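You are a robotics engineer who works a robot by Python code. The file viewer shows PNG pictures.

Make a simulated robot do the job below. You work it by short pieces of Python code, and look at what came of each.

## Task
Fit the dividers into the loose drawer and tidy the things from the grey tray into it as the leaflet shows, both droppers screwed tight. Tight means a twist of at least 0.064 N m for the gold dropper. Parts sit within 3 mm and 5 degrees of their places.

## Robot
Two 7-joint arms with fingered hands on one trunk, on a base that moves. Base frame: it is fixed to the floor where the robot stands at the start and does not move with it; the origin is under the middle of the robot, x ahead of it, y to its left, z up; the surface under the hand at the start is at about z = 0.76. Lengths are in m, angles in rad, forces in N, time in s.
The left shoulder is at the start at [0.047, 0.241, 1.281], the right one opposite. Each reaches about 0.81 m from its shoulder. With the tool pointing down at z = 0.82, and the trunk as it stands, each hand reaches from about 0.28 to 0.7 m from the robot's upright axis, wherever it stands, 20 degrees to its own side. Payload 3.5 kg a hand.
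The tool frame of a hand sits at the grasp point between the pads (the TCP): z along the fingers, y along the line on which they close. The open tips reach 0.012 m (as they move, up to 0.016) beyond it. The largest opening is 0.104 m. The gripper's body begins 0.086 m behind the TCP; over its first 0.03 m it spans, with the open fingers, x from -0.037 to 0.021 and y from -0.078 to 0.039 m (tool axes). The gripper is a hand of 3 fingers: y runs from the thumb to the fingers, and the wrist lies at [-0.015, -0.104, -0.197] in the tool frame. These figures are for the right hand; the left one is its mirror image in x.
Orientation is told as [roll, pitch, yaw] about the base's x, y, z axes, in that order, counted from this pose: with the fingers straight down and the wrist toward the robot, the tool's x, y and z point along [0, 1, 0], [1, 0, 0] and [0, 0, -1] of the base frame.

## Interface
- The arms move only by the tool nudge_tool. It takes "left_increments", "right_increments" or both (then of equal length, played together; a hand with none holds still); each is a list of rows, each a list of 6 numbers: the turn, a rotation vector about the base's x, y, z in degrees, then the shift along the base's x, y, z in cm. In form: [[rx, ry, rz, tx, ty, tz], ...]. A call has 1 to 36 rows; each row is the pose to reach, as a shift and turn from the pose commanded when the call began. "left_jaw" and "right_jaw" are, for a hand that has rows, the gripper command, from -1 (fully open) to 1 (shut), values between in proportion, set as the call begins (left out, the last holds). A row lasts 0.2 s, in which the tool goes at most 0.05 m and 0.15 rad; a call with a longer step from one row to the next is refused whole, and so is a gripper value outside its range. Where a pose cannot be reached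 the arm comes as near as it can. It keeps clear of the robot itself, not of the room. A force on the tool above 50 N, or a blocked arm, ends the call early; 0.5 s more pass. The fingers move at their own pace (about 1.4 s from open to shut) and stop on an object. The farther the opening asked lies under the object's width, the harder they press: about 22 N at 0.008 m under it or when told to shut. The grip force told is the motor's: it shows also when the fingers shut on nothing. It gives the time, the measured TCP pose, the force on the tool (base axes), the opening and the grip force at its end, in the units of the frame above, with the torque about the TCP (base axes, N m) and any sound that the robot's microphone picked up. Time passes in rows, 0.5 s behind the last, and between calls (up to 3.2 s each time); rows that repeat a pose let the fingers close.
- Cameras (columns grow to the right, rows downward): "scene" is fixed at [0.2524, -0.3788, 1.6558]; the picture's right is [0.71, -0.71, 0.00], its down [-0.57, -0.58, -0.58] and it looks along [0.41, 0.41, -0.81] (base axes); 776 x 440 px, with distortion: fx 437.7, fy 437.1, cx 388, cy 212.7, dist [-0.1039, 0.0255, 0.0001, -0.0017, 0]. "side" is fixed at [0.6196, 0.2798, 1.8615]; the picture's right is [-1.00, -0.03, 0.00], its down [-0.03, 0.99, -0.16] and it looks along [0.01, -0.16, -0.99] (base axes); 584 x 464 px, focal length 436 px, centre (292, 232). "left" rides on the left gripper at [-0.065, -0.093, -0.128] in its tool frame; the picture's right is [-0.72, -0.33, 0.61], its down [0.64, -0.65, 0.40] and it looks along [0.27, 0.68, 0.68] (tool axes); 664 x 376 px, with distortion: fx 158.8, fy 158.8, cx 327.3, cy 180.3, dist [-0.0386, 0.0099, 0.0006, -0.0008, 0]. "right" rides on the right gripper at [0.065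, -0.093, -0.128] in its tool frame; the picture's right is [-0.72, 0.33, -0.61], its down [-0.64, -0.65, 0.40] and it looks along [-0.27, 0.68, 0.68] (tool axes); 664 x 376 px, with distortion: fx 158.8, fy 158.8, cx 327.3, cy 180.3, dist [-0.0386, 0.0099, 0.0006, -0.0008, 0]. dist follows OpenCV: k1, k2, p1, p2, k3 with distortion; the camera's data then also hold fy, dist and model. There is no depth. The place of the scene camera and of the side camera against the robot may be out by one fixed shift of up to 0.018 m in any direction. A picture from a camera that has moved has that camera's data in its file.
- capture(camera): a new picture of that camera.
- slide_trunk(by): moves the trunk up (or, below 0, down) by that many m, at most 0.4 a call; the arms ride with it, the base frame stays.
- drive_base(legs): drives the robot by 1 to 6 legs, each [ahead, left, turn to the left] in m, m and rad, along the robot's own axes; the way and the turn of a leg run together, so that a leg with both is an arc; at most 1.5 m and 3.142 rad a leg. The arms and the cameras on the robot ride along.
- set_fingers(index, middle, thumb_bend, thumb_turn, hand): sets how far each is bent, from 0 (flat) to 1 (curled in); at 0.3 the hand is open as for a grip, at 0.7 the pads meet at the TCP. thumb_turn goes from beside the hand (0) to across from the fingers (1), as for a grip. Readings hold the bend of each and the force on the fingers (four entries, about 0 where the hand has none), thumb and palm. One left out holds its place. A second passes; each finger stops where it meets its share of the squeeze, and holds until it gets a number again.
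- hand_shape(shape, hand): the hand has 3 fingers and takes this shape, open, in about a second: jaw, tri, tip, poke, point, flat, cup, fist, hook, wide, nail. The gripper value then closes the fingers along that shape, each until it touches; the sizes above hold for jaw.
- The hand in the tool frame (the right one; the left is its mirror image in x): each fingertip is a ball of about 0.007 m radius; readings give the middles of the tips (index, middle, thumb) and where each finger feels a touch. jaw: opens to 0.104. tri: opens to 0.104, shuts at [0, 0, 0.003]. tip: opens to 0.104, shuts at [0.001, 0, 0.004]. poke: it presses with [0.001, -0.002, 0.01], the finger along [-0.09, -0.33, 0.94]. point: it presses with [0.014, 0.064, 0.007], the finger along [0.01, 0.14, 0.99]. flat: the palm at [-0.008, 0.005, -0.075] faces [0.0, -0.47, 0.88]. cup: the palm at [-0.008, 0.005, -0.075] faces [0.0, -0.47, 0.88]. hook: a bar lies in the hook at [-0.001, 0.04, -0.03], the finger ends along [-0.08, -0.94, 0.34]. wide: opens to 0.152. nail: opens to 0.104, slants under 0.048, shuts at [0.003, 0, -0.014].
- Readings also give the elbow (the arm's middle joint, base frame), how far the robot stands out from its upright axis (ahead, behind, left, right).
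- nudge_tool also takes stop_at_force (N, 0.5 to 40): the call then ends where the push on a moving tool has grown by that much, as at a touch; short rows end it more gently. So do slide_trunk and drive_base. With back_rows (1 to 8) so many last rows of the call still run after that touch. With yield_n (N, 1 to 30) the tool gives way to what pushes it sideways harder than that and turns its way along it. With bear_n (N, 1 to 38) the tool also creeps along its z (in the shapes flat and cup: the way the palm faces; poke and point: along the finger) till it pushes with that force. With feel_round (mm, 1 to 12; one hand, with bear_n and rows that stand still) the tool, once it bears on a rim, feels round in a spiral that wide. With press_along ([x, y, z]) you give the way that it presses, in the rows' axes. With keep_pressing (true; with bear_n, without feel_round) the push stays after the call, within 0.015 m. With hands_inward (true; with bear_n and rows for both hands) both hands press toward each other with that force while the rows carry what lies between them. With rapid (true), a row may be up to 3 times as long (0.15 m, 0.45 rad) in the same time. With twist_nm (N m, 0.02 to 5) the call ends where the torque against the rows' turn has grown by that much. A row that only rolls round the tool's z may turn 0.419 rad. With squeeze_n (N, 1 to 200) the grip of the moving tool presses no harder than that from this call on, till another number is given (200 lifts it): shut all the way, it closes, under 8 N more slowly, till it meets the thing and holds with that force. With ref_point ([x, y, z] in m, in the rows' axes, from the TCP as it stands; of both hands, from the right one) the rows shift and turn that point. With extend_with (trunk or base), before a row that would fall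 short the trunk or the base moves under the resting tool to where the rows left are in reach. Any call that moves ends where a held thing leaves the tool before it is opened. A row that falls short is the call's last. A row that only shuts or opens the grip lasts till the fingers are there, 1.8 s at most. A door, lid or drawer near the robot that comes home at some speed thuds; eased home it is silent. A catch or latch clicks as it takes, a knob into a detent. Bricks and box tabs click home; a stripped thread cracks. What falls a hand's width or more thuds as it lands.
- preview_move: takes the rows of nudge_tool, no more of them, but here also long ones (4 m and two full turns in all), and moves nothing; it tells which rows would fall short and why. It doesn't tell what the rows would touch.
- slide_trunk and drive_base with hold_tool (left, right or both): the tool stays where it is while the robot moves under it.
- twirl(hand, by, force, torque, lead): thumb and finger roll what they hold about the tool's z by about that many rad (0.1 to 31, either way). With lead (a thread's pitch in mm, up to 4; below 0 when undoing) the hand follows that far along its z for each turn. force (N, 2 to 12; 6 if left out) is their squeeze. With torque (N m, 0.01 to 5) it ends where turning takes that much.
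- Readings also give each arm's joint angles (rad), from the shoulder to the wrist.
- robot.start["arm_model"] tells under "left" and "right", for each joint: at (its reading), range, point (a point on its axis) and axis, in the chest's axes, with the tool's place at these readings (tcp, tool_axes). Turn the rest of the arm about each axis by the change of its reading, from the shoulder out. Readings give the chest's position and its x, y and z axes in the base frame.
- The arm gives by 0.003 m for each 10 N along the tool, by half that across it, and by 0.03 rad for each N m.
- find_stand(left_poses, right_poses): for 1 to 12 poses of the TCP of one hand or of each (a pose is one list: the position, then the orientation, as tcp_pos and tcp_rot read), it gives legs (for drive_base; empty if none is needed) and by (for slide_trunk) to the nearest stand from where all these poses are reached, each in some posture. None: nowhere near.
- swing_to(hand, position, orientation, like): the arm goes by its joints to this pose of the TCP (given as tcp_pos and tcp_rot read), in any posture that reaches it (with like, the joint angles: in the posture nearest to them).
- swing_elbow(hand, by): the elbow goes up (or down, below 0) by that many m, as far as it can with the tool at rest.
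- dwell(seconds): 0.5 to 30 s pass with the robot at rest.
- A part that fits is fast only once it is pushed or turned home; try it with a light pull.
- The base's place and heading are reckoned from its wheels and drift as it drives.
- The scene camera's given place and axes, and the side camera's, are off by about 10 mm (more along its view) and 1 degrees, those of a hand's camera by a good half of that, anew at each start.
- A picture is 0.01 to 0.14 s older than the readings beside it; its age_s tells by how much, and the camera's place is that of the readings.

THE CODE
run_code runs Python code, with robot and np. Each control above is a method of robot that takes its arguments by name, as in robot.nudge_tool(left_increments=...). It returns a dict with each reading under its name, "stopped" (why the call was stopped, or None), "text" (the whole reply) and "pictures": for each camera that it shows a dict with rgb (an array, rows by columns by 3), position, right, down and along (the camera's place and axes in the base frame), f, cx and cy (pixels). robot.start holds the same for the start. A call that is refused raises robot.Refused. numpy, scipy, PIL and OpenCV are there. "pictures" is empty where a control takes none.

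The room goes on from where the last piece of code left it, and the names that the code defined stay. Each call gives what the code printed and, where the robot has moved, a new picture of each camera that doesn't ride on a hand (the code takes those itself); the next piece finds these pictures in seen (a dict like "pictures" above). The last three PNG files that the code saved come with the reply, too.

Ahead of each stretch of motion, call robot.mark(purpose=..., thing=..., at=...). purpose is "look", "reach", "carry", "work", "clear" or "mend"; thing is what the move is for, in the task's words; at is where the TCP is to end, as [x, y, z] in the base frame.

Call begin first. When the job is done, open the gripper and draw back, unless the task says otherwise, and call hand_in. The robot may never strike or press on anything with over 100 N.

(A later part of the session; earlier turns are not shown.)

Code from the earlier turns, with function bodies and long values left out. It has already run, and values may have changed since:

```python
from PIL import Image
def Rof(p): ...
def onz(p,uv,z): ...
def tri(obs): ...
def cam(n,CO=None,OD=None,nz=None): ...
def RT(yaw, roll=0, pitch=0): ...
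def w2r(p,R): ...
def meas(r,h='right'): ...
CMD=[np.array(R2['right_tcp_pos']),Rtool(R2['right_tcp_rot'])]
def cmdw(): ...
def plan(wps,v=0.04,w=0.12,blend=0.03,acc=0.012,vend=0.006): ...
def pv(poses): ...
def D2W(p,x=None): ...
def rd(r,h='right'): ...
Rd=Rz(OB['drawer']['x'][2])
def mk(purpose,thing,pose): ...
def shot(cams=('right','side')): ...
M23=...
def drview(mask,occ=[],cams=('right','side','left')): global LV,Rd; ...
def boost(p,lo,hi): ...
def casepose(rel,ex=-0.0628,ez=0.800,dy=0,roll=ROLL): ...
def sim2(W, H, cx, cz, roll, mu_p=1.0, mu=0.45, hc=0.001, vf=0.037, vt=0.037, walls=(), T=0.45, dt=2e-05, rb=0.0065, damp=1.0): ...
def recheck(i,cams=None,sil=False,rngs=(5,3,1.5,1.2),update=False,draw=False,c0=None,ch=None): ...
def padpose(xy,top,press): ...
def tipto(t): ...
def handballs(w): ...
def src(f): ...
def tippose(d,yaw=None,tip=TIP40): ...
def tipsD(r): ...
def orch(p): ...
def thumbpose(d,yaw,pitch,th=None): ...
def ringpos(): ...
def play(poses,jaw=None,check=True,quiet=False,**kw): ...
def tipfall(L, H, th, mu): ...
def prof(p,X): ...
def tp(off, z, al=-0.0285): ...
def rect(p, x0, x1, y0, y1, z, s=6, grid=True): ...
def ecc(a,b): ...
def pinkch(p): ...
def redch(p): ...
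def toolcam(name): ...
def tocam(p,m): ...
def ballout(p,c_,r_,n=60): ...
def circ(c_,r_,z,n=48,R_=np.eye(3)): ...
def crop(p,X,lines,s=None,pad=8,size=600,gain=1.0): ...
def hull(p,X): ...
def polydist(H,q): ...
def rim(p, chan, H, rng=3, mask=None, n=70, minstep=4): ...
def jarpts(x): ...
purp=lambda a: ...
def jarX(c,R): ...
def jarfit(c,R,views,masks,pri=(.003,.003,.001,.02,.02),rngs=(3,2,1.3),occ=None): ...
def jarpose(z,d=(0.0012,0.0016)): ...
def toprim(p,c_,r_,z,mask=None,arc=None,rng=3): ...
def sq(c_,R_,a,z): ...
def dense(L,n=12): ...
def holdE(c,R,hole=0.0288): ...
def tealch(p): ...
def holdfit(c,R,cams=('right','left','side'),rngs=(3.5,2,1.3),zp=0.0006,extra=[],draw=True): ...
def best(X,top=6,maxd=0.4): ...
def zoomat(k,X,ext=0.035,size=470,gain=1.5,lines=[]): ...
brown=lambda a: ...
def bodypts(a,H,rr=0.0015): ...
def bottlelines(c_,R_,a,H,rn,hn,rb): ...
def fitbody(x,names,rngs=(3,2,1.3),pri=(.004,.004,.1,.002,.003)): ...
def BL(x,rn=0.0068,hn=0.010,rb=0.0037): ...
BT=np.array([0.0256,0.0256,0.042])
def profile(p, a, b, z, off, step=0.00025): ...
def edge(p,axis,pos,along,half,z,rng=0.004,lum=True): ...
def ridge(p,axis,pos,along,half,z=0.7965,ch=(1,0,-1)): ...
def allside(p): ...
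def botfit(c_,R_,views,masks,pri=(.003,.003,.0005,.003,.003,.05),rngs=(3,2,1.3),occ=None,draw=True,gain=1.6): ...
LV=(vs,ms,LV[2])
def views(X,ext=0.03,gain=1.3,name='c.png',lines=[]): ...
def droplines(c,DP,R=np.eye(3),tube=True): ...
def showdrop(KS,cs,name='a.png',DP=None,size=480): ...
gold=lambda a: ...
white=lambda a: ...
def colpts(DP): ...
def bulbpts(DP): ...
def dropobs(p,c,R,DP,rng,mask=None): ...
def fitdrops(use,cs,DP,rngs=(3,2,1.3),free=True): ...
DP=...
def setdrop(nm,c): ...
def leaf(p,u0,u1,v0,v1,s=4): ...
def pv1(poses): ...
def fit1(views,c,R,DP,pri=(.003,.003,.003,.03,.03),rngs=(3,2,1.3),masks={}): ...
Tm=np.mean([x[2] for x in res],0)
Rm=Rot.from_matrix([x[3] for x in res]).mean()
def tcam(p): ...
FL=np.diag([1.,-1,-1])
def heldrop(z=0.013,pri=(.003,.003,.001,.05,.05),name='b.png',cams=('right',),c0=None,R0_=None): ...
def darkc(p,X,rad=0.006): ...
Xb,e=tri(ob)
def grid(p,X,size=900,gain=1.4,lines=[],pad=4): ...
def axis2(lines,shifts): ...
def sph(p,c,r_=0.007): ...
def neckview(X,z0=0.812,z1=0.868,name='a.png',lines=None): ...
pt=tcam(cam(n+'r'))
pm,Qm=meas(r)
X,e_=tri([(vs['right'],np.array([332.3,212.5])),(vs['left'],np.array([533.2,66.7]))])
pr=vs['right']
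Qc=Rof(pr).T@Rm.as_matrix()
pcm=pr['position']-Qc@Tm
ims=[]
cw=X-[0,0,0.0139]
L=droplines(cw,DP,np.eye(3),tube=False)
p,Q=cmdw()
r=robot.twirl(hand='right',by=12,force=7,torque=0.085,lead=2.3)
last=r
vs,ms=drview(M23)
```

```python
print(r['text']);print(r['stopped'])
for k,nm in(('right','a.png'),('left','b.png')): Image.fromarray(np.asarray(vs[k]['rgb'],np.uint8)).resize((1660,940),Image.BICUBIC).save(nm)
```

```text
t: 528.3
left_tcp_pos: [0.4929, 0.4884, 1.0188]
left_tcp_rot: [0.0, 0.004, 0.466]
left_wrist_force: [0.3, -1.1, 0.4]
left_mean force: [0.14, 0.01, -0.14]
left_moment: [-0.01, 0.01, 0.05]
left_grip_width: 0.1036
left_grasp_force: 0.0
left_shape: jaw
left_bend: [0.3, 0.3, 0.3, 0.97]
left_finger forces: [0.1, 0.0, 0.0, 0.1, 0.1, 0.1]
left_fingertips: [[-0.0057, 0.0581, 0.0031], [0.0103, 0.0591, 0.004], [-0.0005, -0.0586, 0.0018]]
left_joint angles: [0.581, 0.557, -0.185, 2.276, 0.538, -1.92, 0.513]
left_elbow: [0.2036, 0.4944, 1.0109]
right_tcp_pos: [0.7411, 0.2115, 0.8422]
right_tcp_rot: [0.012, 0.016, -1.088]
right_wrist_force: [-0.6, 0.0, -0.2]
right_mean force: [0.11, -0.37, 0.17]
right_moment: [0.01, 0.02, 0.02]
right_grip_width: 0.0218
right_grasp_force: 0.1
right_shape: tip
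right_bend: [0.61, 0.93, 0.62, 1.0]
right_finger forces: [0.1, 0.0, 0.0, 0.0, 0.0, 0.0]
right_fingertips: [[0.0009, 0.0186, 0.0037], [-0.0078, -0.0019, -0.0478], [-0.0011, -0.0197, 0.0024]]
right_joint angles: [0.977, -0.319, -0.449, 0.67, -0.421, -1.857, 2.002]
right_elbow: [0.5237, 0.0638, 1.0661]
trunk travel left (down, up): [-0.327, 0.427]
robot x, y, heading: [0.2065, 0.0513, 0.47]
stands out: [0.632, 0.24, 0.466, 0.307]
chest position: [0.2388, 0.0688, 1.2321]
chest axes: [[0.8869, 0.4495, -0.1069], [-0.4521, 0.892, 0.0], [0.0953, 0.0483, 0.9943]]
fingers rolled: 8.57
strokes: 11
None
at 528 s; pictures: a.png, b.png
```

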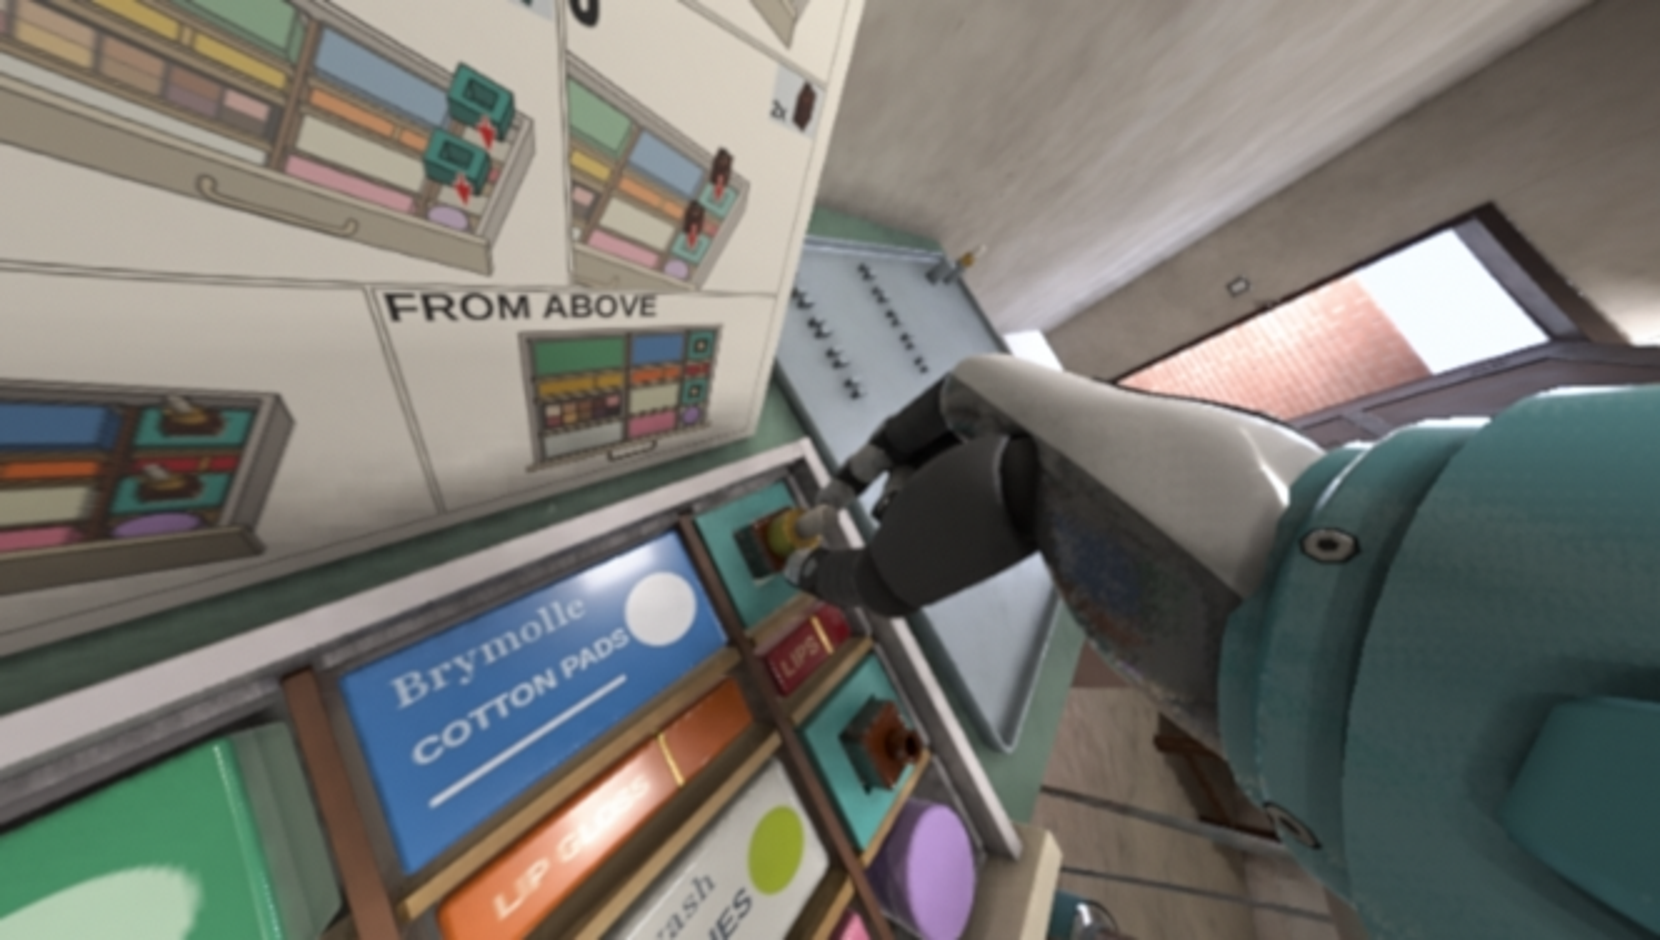

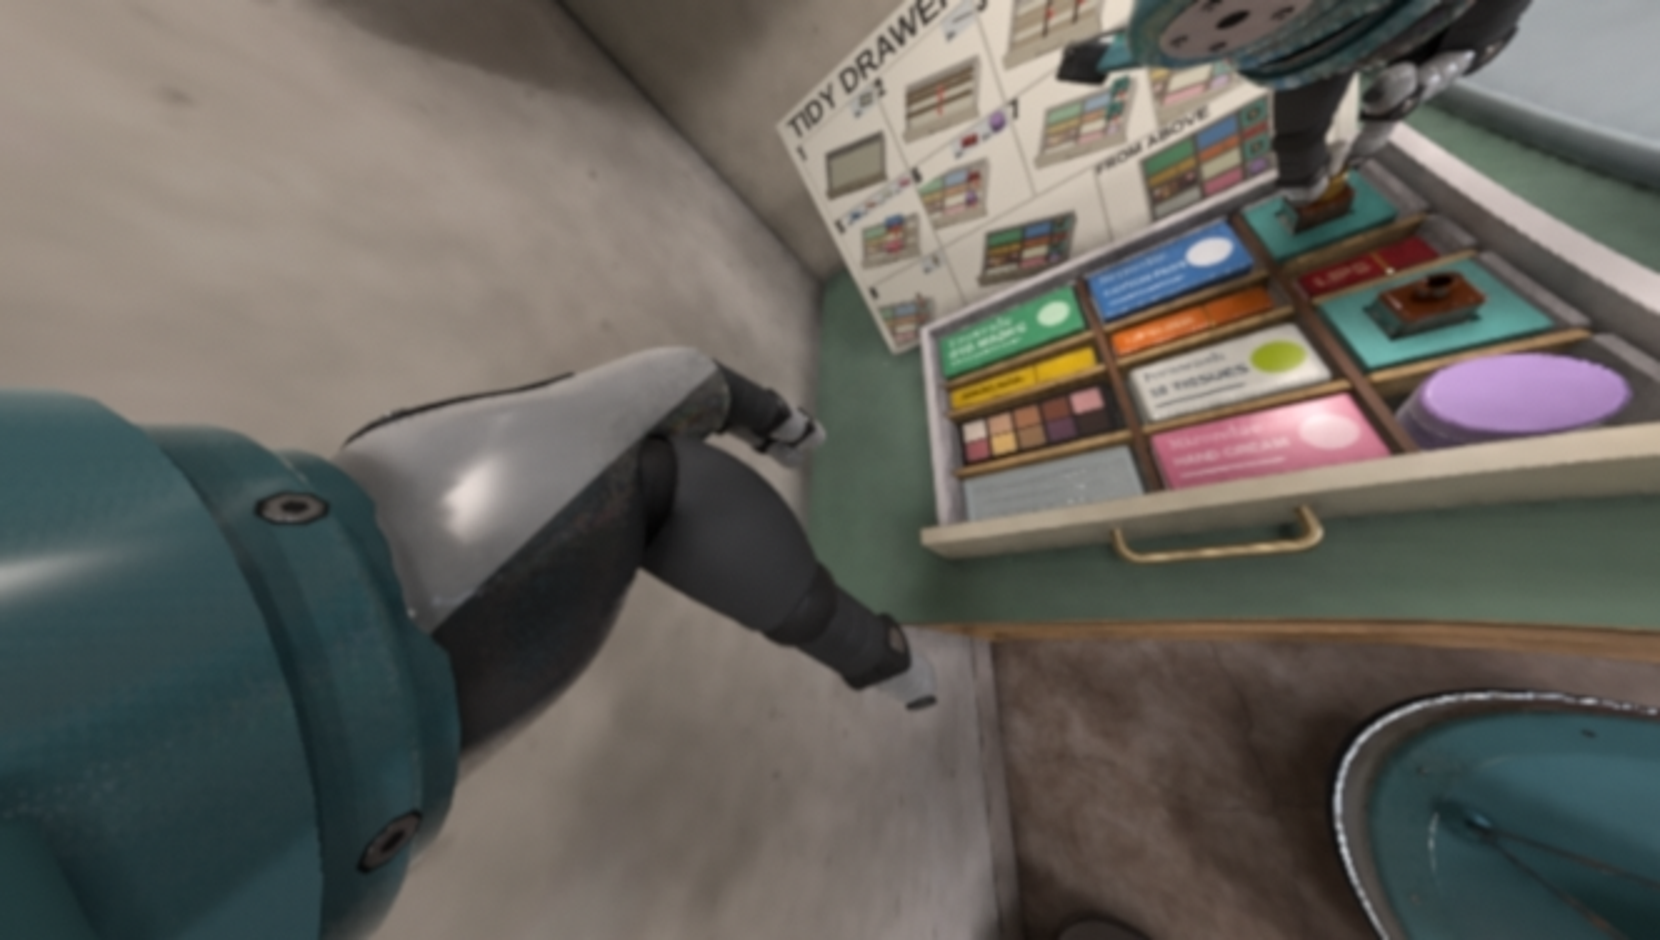

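```python
pm,Qm=meas(r);CMD[:]=w2r(pm,Qm)
vs,ms=drview(M23,cams=('right','side','left','scene')) if 0 else LV[:2]
nT=LV[2];n2=shot(('scene',));sc=cam(n2+'scene')
c0_,R0h=holdfit(D2W([0.0843,-0.130,0.785]),Rd,cams=('right','left'));Image.open('a.png').save('c.png')
cbn=np.r_[c0_[:2],0.7951];
cw,Rw,O=fit1({'r':vs['right'],'s':sc},np.r_[c0_[:2],0.819],np.eye(3),DP,pri=(.003,.003,.003,.01,.01))
L=droplines(cw,DP,Rw,tube=False)+[dense(sq(np.r_[cw[:2],0.7951],R0h,BT[0],BT[2]/2)),dense(sq(np.r_[cw[:2],0.7951],R0h,BT[0],0.005))]
Image.fromarray(np.vstack([np.hstack([crop(p_,np.vstack(L),LL,size=640,pad=5,gain=1.7) for p_ in(vs['right'],vs['left'],sc)]) for LL in(L,[])])).save('a.png')
```

```text
holder {'right': (26, 0.69), 'left': (22, 0.34)}  in drawer: c mm [  83.  -129.6  784.9] tilt x,y / yaw [ 0.    0.   -0.83] 
  dropper [746.9 215.  816.5] axis [-0.003  0.002  1.   ] {'rc': (13, 0.77), 'rb': (8, 0.12), 'sc': (11, 0.99), 'sb': (11, 0.74)}
at 528 s; pictures: c.png, a.png
```

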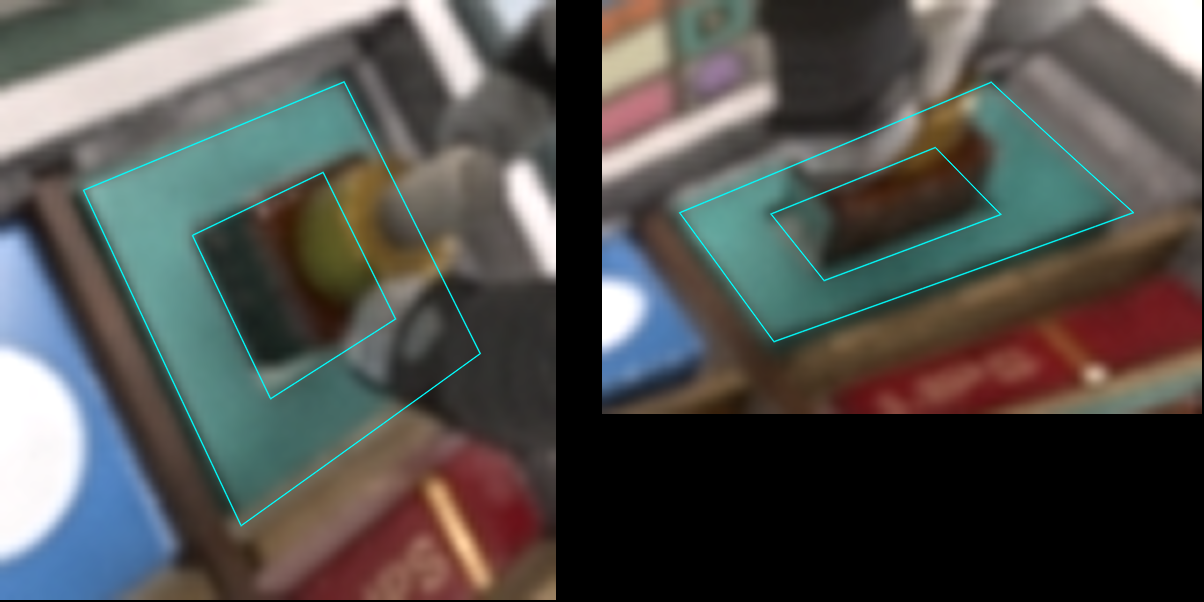

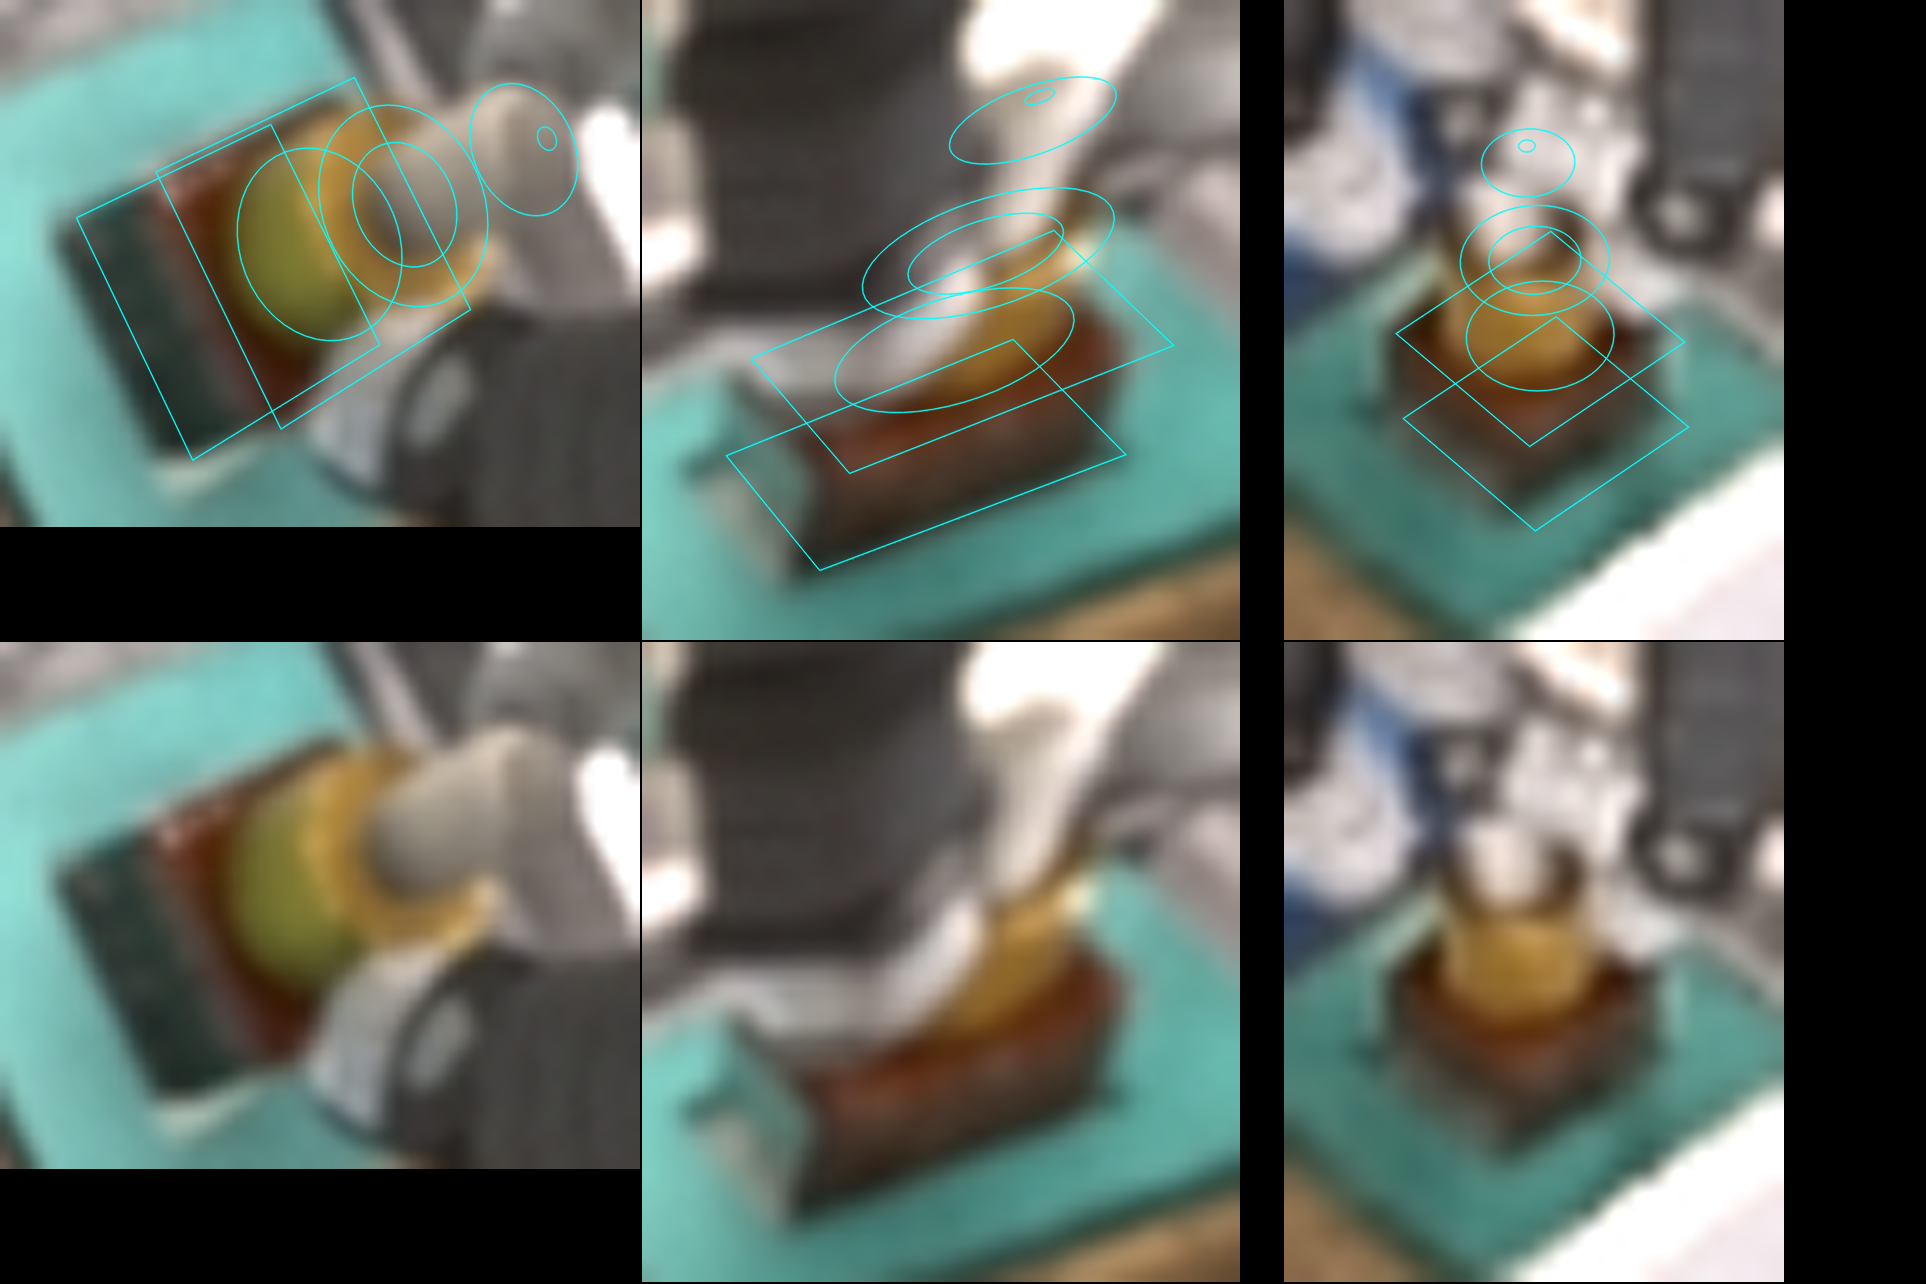

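```python
print([j['range'] for j in robot.start['arm_model']['right']['joints']] if isinstance(robot.start['arm_model']['right'],dict) and 'joints' in robot.start['arm_model']['right'] else robot.start['arm_model']['right'])
pt=tcam(vs['right'])
for z in(0.022,0.0235,0.025):
    ct,Rt,O=fit1({'r':pt},np.array([0.003,0,z]),FL,DP,pri=(.004,.004,.0001,.002,.002));print('   world by reading',pm+Qm@ct)
ims=[]
for z in(0.817,0.819):
    c_=np.array([0.7462,0.2165,z]);L=droplines(c_,DP,np.eye(3),tube=False)+[dense(sq(np.r_[c_[:2],0.7951],Rd,BT[0],BT[2]/2)),dense(sq(np.r_[c_[:2],0.7951],Rd,BT[0],0.005))]
    ims.append(np.hstack([crop(p_,np.vstack(L),L,size=640,pad=5,gain=1.7) for p_ in(vs['right'],vs['left'],sc)]))
Image.fromarray(np.vstack(ims)).save('a.png')
```

```text
{'at': [0.43197, -0.0843, -0.13998, 2.28917, -0.13212, -2.0101, 0.05428], 'range': [[-1.15192, 2.96706], [-0.40143, 2.56563], [-2.56563, 2.56563], [0.03491, 2.51327], [-2.86234, 2.86234], [-2.00713, 2.00713], [-3.00197, 3.00197]], 'point': [[0.02, -0.1735, 0.0], [0.02, -0.2405, 0.0], [0.0578, -0.2329, -0.0819], [0.1715, -0.2111, -0.2607], [0.233, -0.2023, -0.1906], [0.3085, -0.193, -0.0173], [0.3448, -0.193, -0.0586]], 'axis': [[0.0, -1.0, 0.0], [-0.9081, 0.0, -0.4187], [0.4172, 0.0842, -0.9049], [0.1615, -0.9867, -0.0173], [0.3988, 0.0492, 0.9157], [0.0413, -0.9985, 0.0357], [0.6596, 0.0004, -0.7516]], 'slides': [False, False, False, False, False, False, False], 'tcp': [0.4273, -0.1778, -0.2062], 'tool_axes': [[-0.0005, 1.0, 0.0001], [0.9972, 0.0005, 0.0744], [0.0744, 0.0001, -0.9972]]}
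  dropper [ 3.6  3.9 22. ] axis [-0. -0. -1.] {'rc': (13, 0.69), 'rb': (8, 0.32)}
   world by reading [0.746  0.211  0.8202]
  dropper [ 6.1  0.7 23.5] axis [-0. -0. -1.] {'rc': (9, 0.56), 'rb': (9, 0.12)}
   world by reading [0.7467 0.215  0.8188]
  dropper [ 5.3  2.  25. ] axis [-0. -0. -1.] {'rc': (8, 0.51), 'rb': (9, 0.15)}
   world by reading [0.7467 0.2136 0.8172]
at 528 s; pictures: a.png
```

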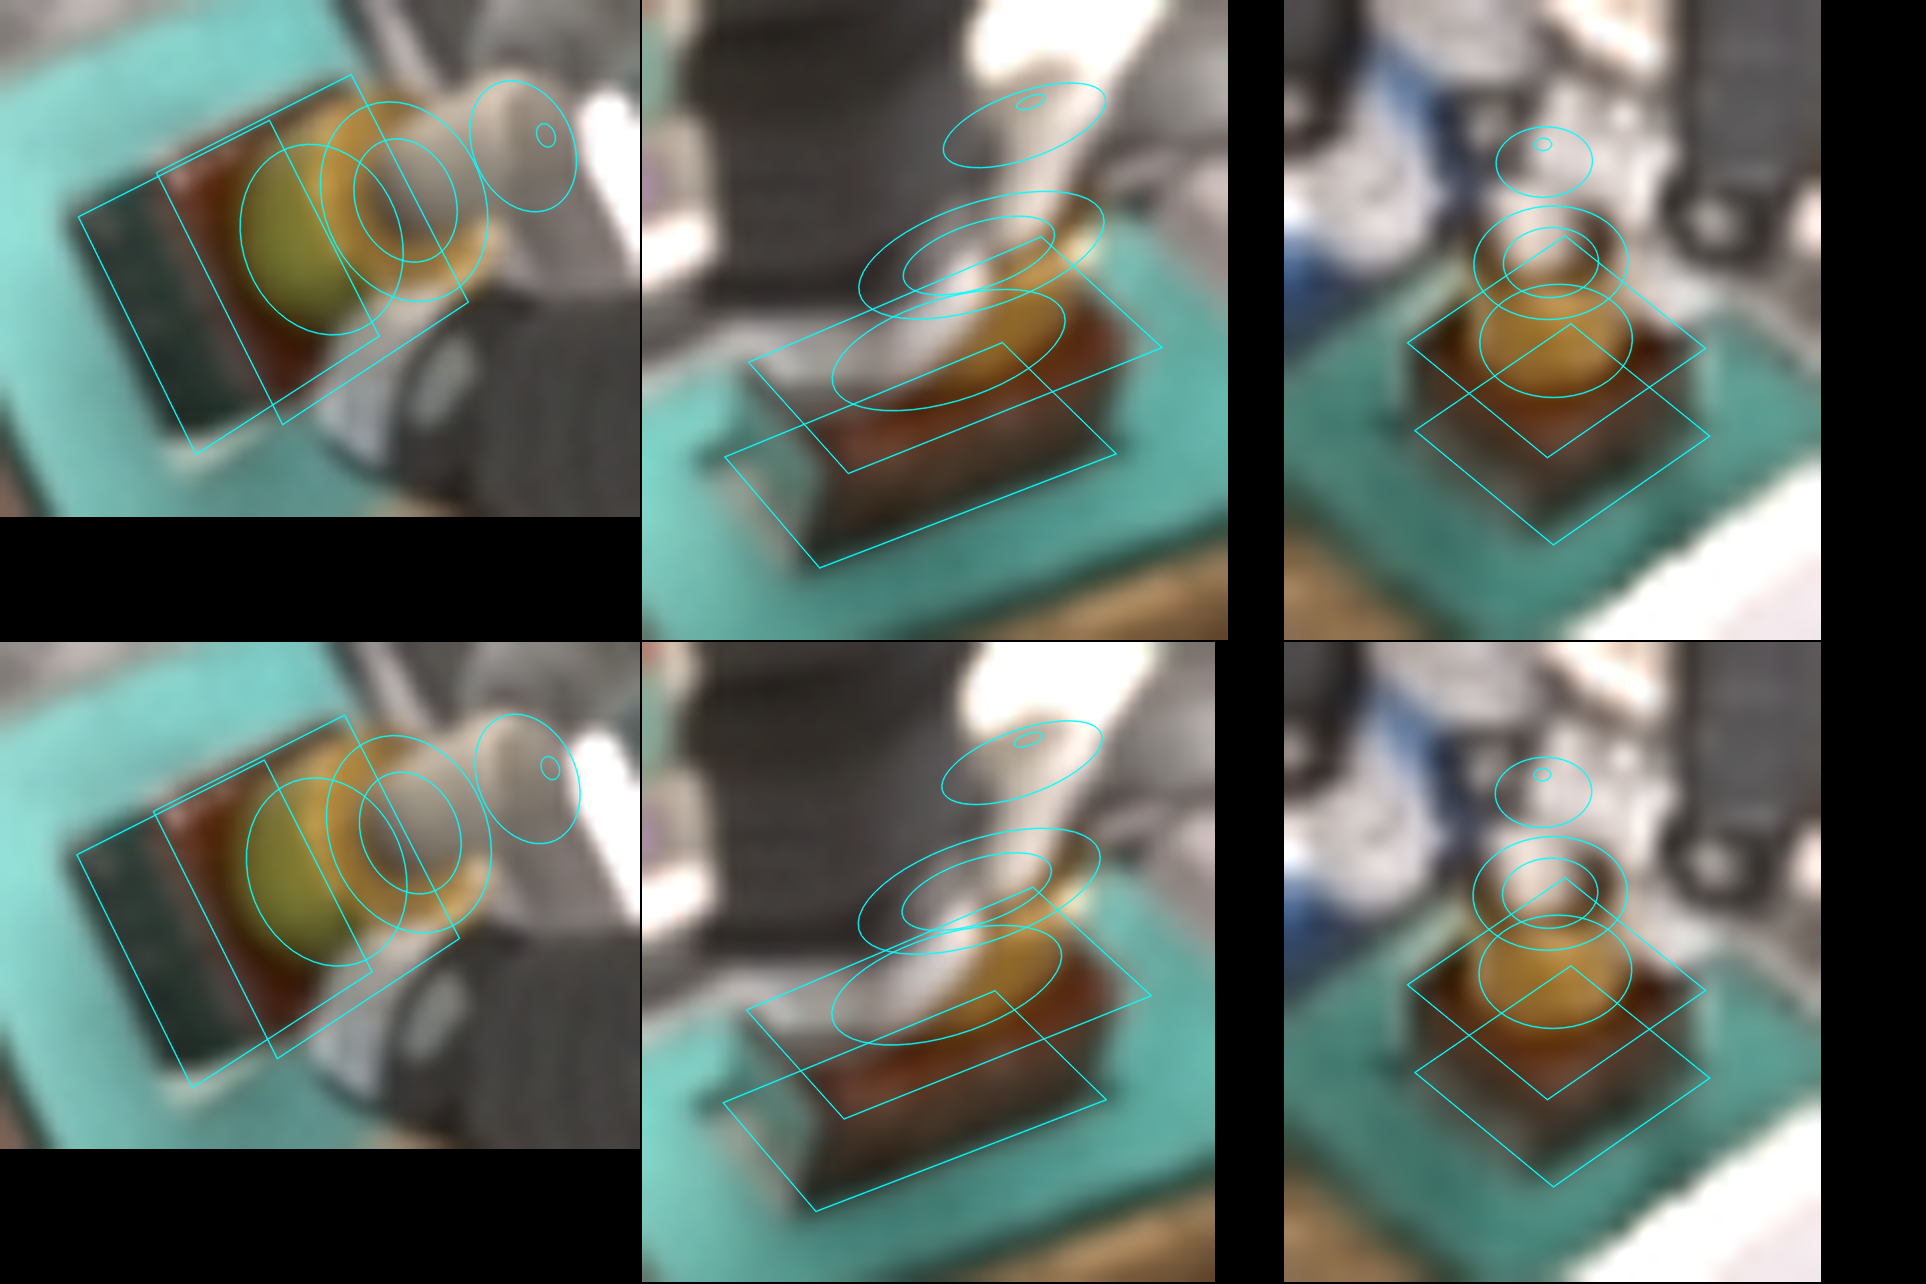

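```python
goal=(np.array([0.7445,0.2148,0.8305]),RT(60));p,Q=cmdw()
ps=plan([(np.array([0.7445,0.2148,0.842]),RT(-35)),(np.array([0.7445,0.2148,0.840]),RT(35)),goal],v=0.04,w=0.14,acc=0.014,vend=0.008,blend=0.02)
print(len(ps),pv(ps));mk('mend','gold dropper',goal)
r=play(ps,jaw=0.032)
vs,ms=drview(M23);pm,Qm=meas(r)
def toolview(z=0.0125,c0=(0,0),name='b.png',pri=(.004,.004,.0003,.004,.004)):
    pt=tcam(LV[0]['right']);ct,Rt,O=fit1({'r':pt},np.array([c0[0],c0[1],z]),FL,DP,pri=pri)
    L=droplines(ct,DP,Rt,tube=False)+[sph(pt,np.array(t)) for t in last['right_fingertips'][::2]]
    Image.fromarray(np.hstack([crop(pt,np.vstack(L),LL,size=800,pad=8,gain=1.5) for LL in(L,[])])).save(name);return ct
ct=toolview(pm[2]-0.818)
Xn=np.array([0.7462,0.2168,0.828]);neckview(Xn,lines=[circ(Xn[:2],0.0092,z) for z in(0.818,0.832)])
```

```text
18 every row is in reach
t 532.4 stop None | W [0.745  0.2152 0.8305] rot [ 0.29 -0.17 59.92] F [0.1, 0.8, -1.1]  M [0.0, -0.01, 0.0] w 0.0302 g 0.0
   tips [[-0.0004, 0.0234, 0.0032], [-0.0085, -0.0042, -0.0486], [0.0001, -0.0241, 0.0019]] ff [0.0, 0.0, 0.1, 0.0, 0.0, 0.0] touch [None, None, None]
   elbow [0.6044, -0.1458, 1.0458] q [0.909, 0.471, -1.07, 1.454, 0.726, -0.939, 0.295]
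   rows 18 err mm [ 0.5  0.4 -0. ] deg [ 0.29  0.16 -0.08]
  drawer moved mm [ 0.05 -0.04] deg 0.03 cam noise [ 0.2 -0.2 -0.5  0.2  0.7 -0.8  0.1  0.8 -0.4 -0.4  0.1 -0.6]
  dropper [ 0.1  1.5 12.4] axis [-0.     0.001 -1.   ] {'rc': (19, 0.3), 'rb': (14, 0.19)}
at 532 s; pictures: scene, side, b.png, a.png
```

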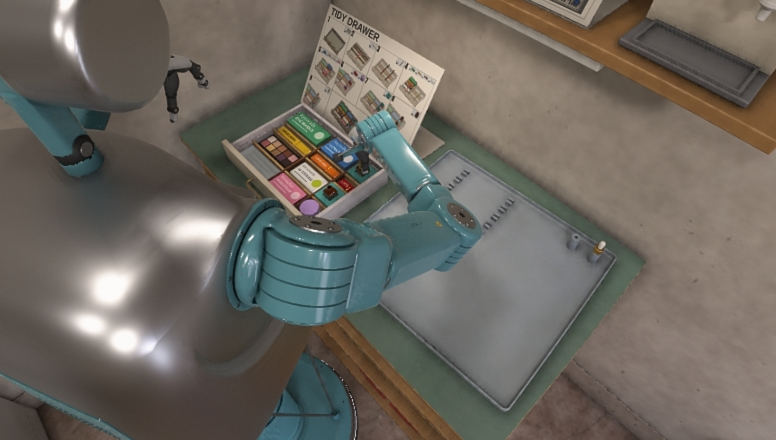

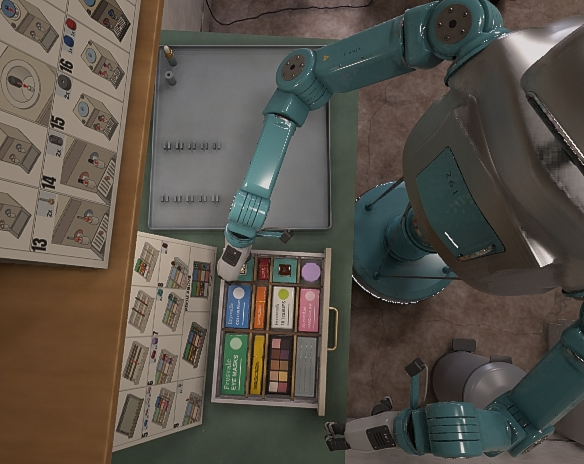

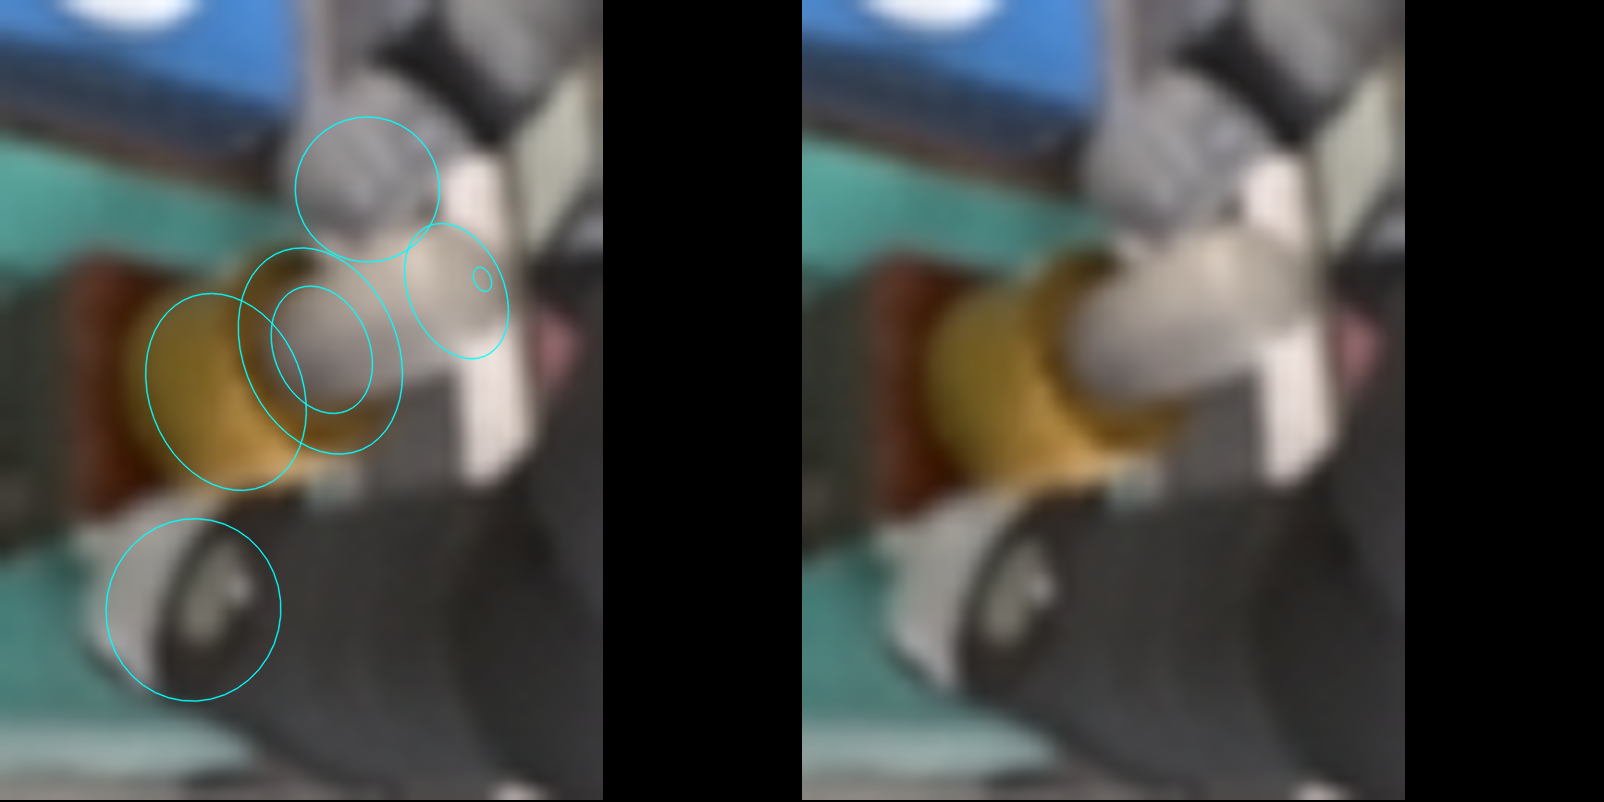

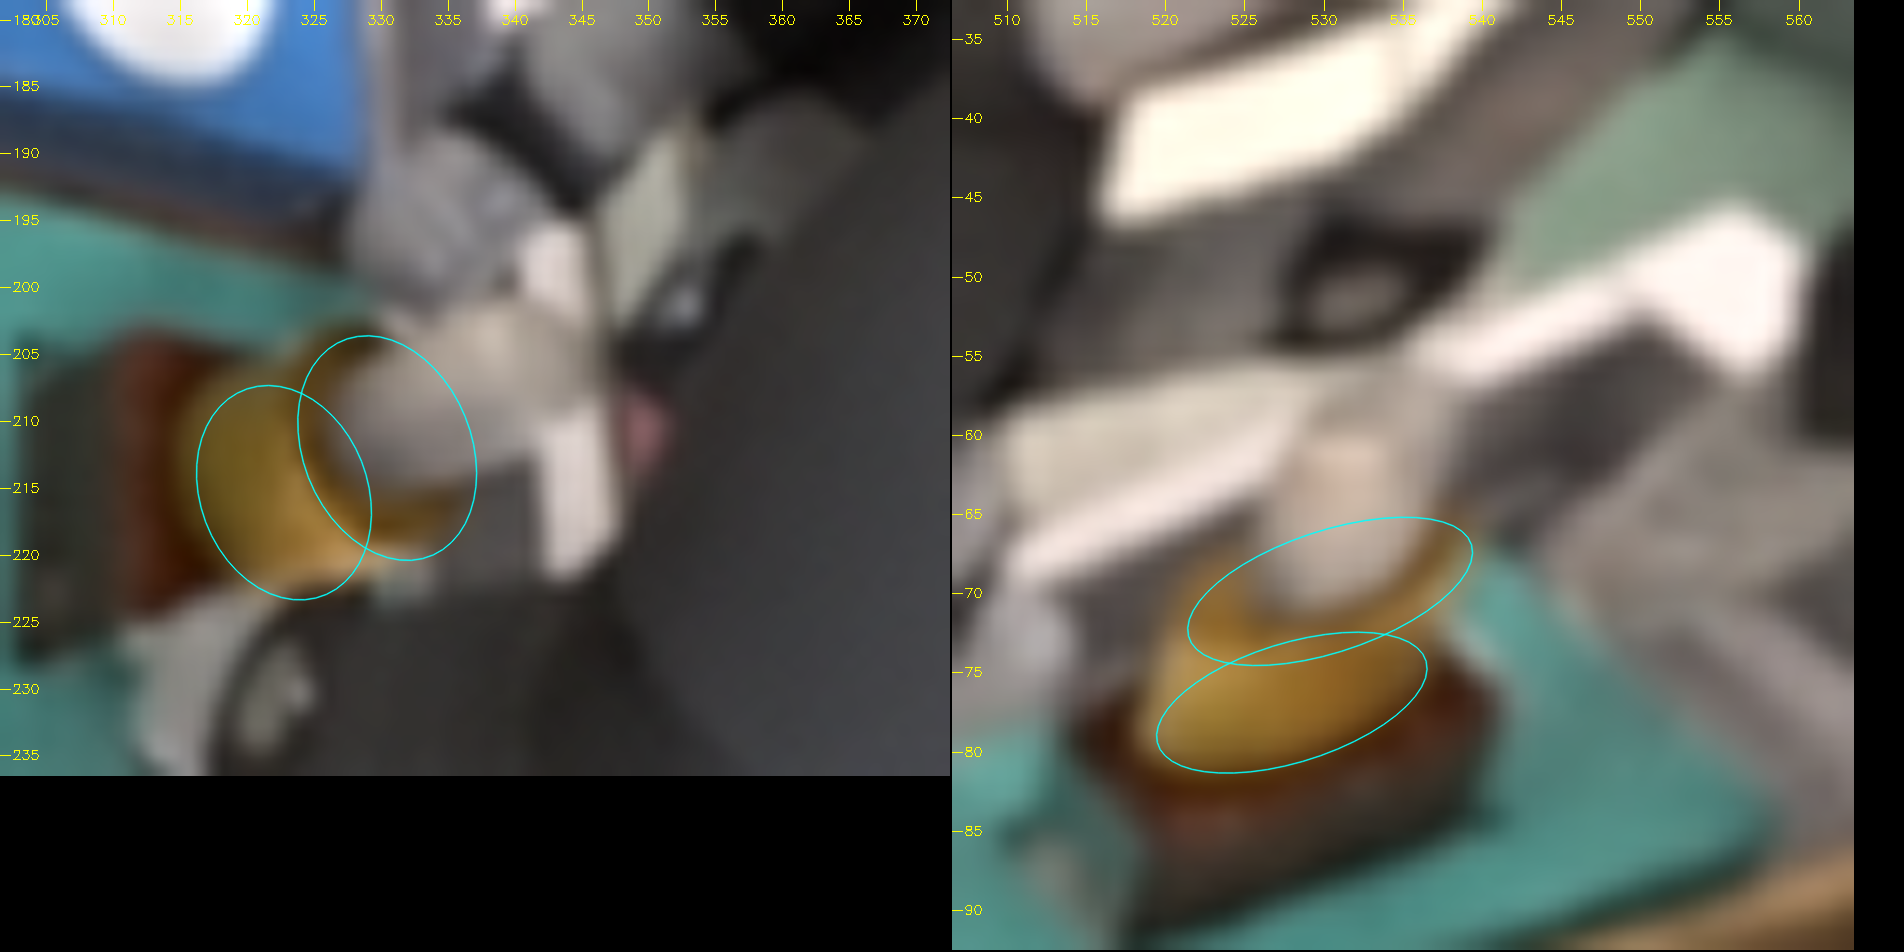

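```python
p,Q=cmdw();g=(p+Q@[0,0.0012,0.001],Q);mk('work','gold dropper',g)
r=play([g]*5,jaw=0.0,squeeze_n=16)
p,Q=cmdw();sh=np.array([-0.0018,-0.0023,0])
ps=[(p+sh*min(1,(i+1)/5),RT(60-2.0*(i+1))) for i in range(24)]
r=play(ps,twist_nm=0.08)
vs,ms=drview(M23);pm,Qm=meas(r)
neckview(Xn,lines=[circ(Xn[:2],0.0092,z) for z in(0.818,0.832)])
Image.fromarray(np.hstack([rect(vs[k],0.04,0.125,-0.175,-0.09,0.800,s=7) for k in ('right','side','left')])).save('b.png')
```

```text
t 533.8 stop None | W [0.7455 0.2172 0.8296] rot [ 0.17 -0.17 59.92] F [0.1, -0.2, 0.8] [-0.04, -0.03, 0.34] M [-0.03, 0.0, 0.01] w 0.0146 g 15.8
   tips [[0.0016, 0.0138, 0.0039], [-0.008, -0.0028, -0.052], [0.0003, -0.0156, 0.0024]] ff [13.9, 0.0, 0.1, 0.0, 14.8, 0.0] touch [[0.0009, 0.0092, 0.0044], None, [-0.0001, -0.01, 0.0028]]
   elbow [0.6033, -0.1425, 1.0457] q [0.909, 0.466, -1.07, 1.447, 0.724, -0.935, 0.293]
   rows 5 err mm [0.4 1.3 0.1] deg [ 0.24  0.06 -0.08]
t 537.5 stop stopped in row 14 (right hand): the torque grew by the amount asked; the commanded pose is now the measured one | W [0.7451 0.2143 0.8293] rot [ 0.34 -0.29 35.  ] F [-0.2, -1.1, 0.5]  M [0.02, 0.01, 0.11] w 0.0127 g 15.5
   tips [[-0.0002, 0.013, 0.0041], [-0.0088, -0.0025, -0.0574], [0.0003, -0.0156, 0.0024]] ff [15.0, 0.0, 0.1, 0.1, 15.0, 0.0] touch [[0.0004, 0.0088, 0.0039], None, [-0.0001, -0.0099, 0.0031]]
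   elbow [0.584, -0.1282, 1.0269] q [0.829, 0.391, -1.019, 1.525, 0.34, -1.169, 0.82]
   >> stopped in row 14 (right hand): the torque grew by the amount asked; the commanded pose is now the measured one
   rows 24 err mm [ 1.8  0.7 -0.2] deg [ 0.43 -0.13 23.  ]
  drawer moved mm [0.   0.07] deg -0.02 cam noise [ 0.5 -0.1  0.1 -0.1 -0.1  0.5  0.2  0.8 -0.4 -0.3  0.1 -0.6]
at 537 s; pictures: scene, side, a.png, b.png
```

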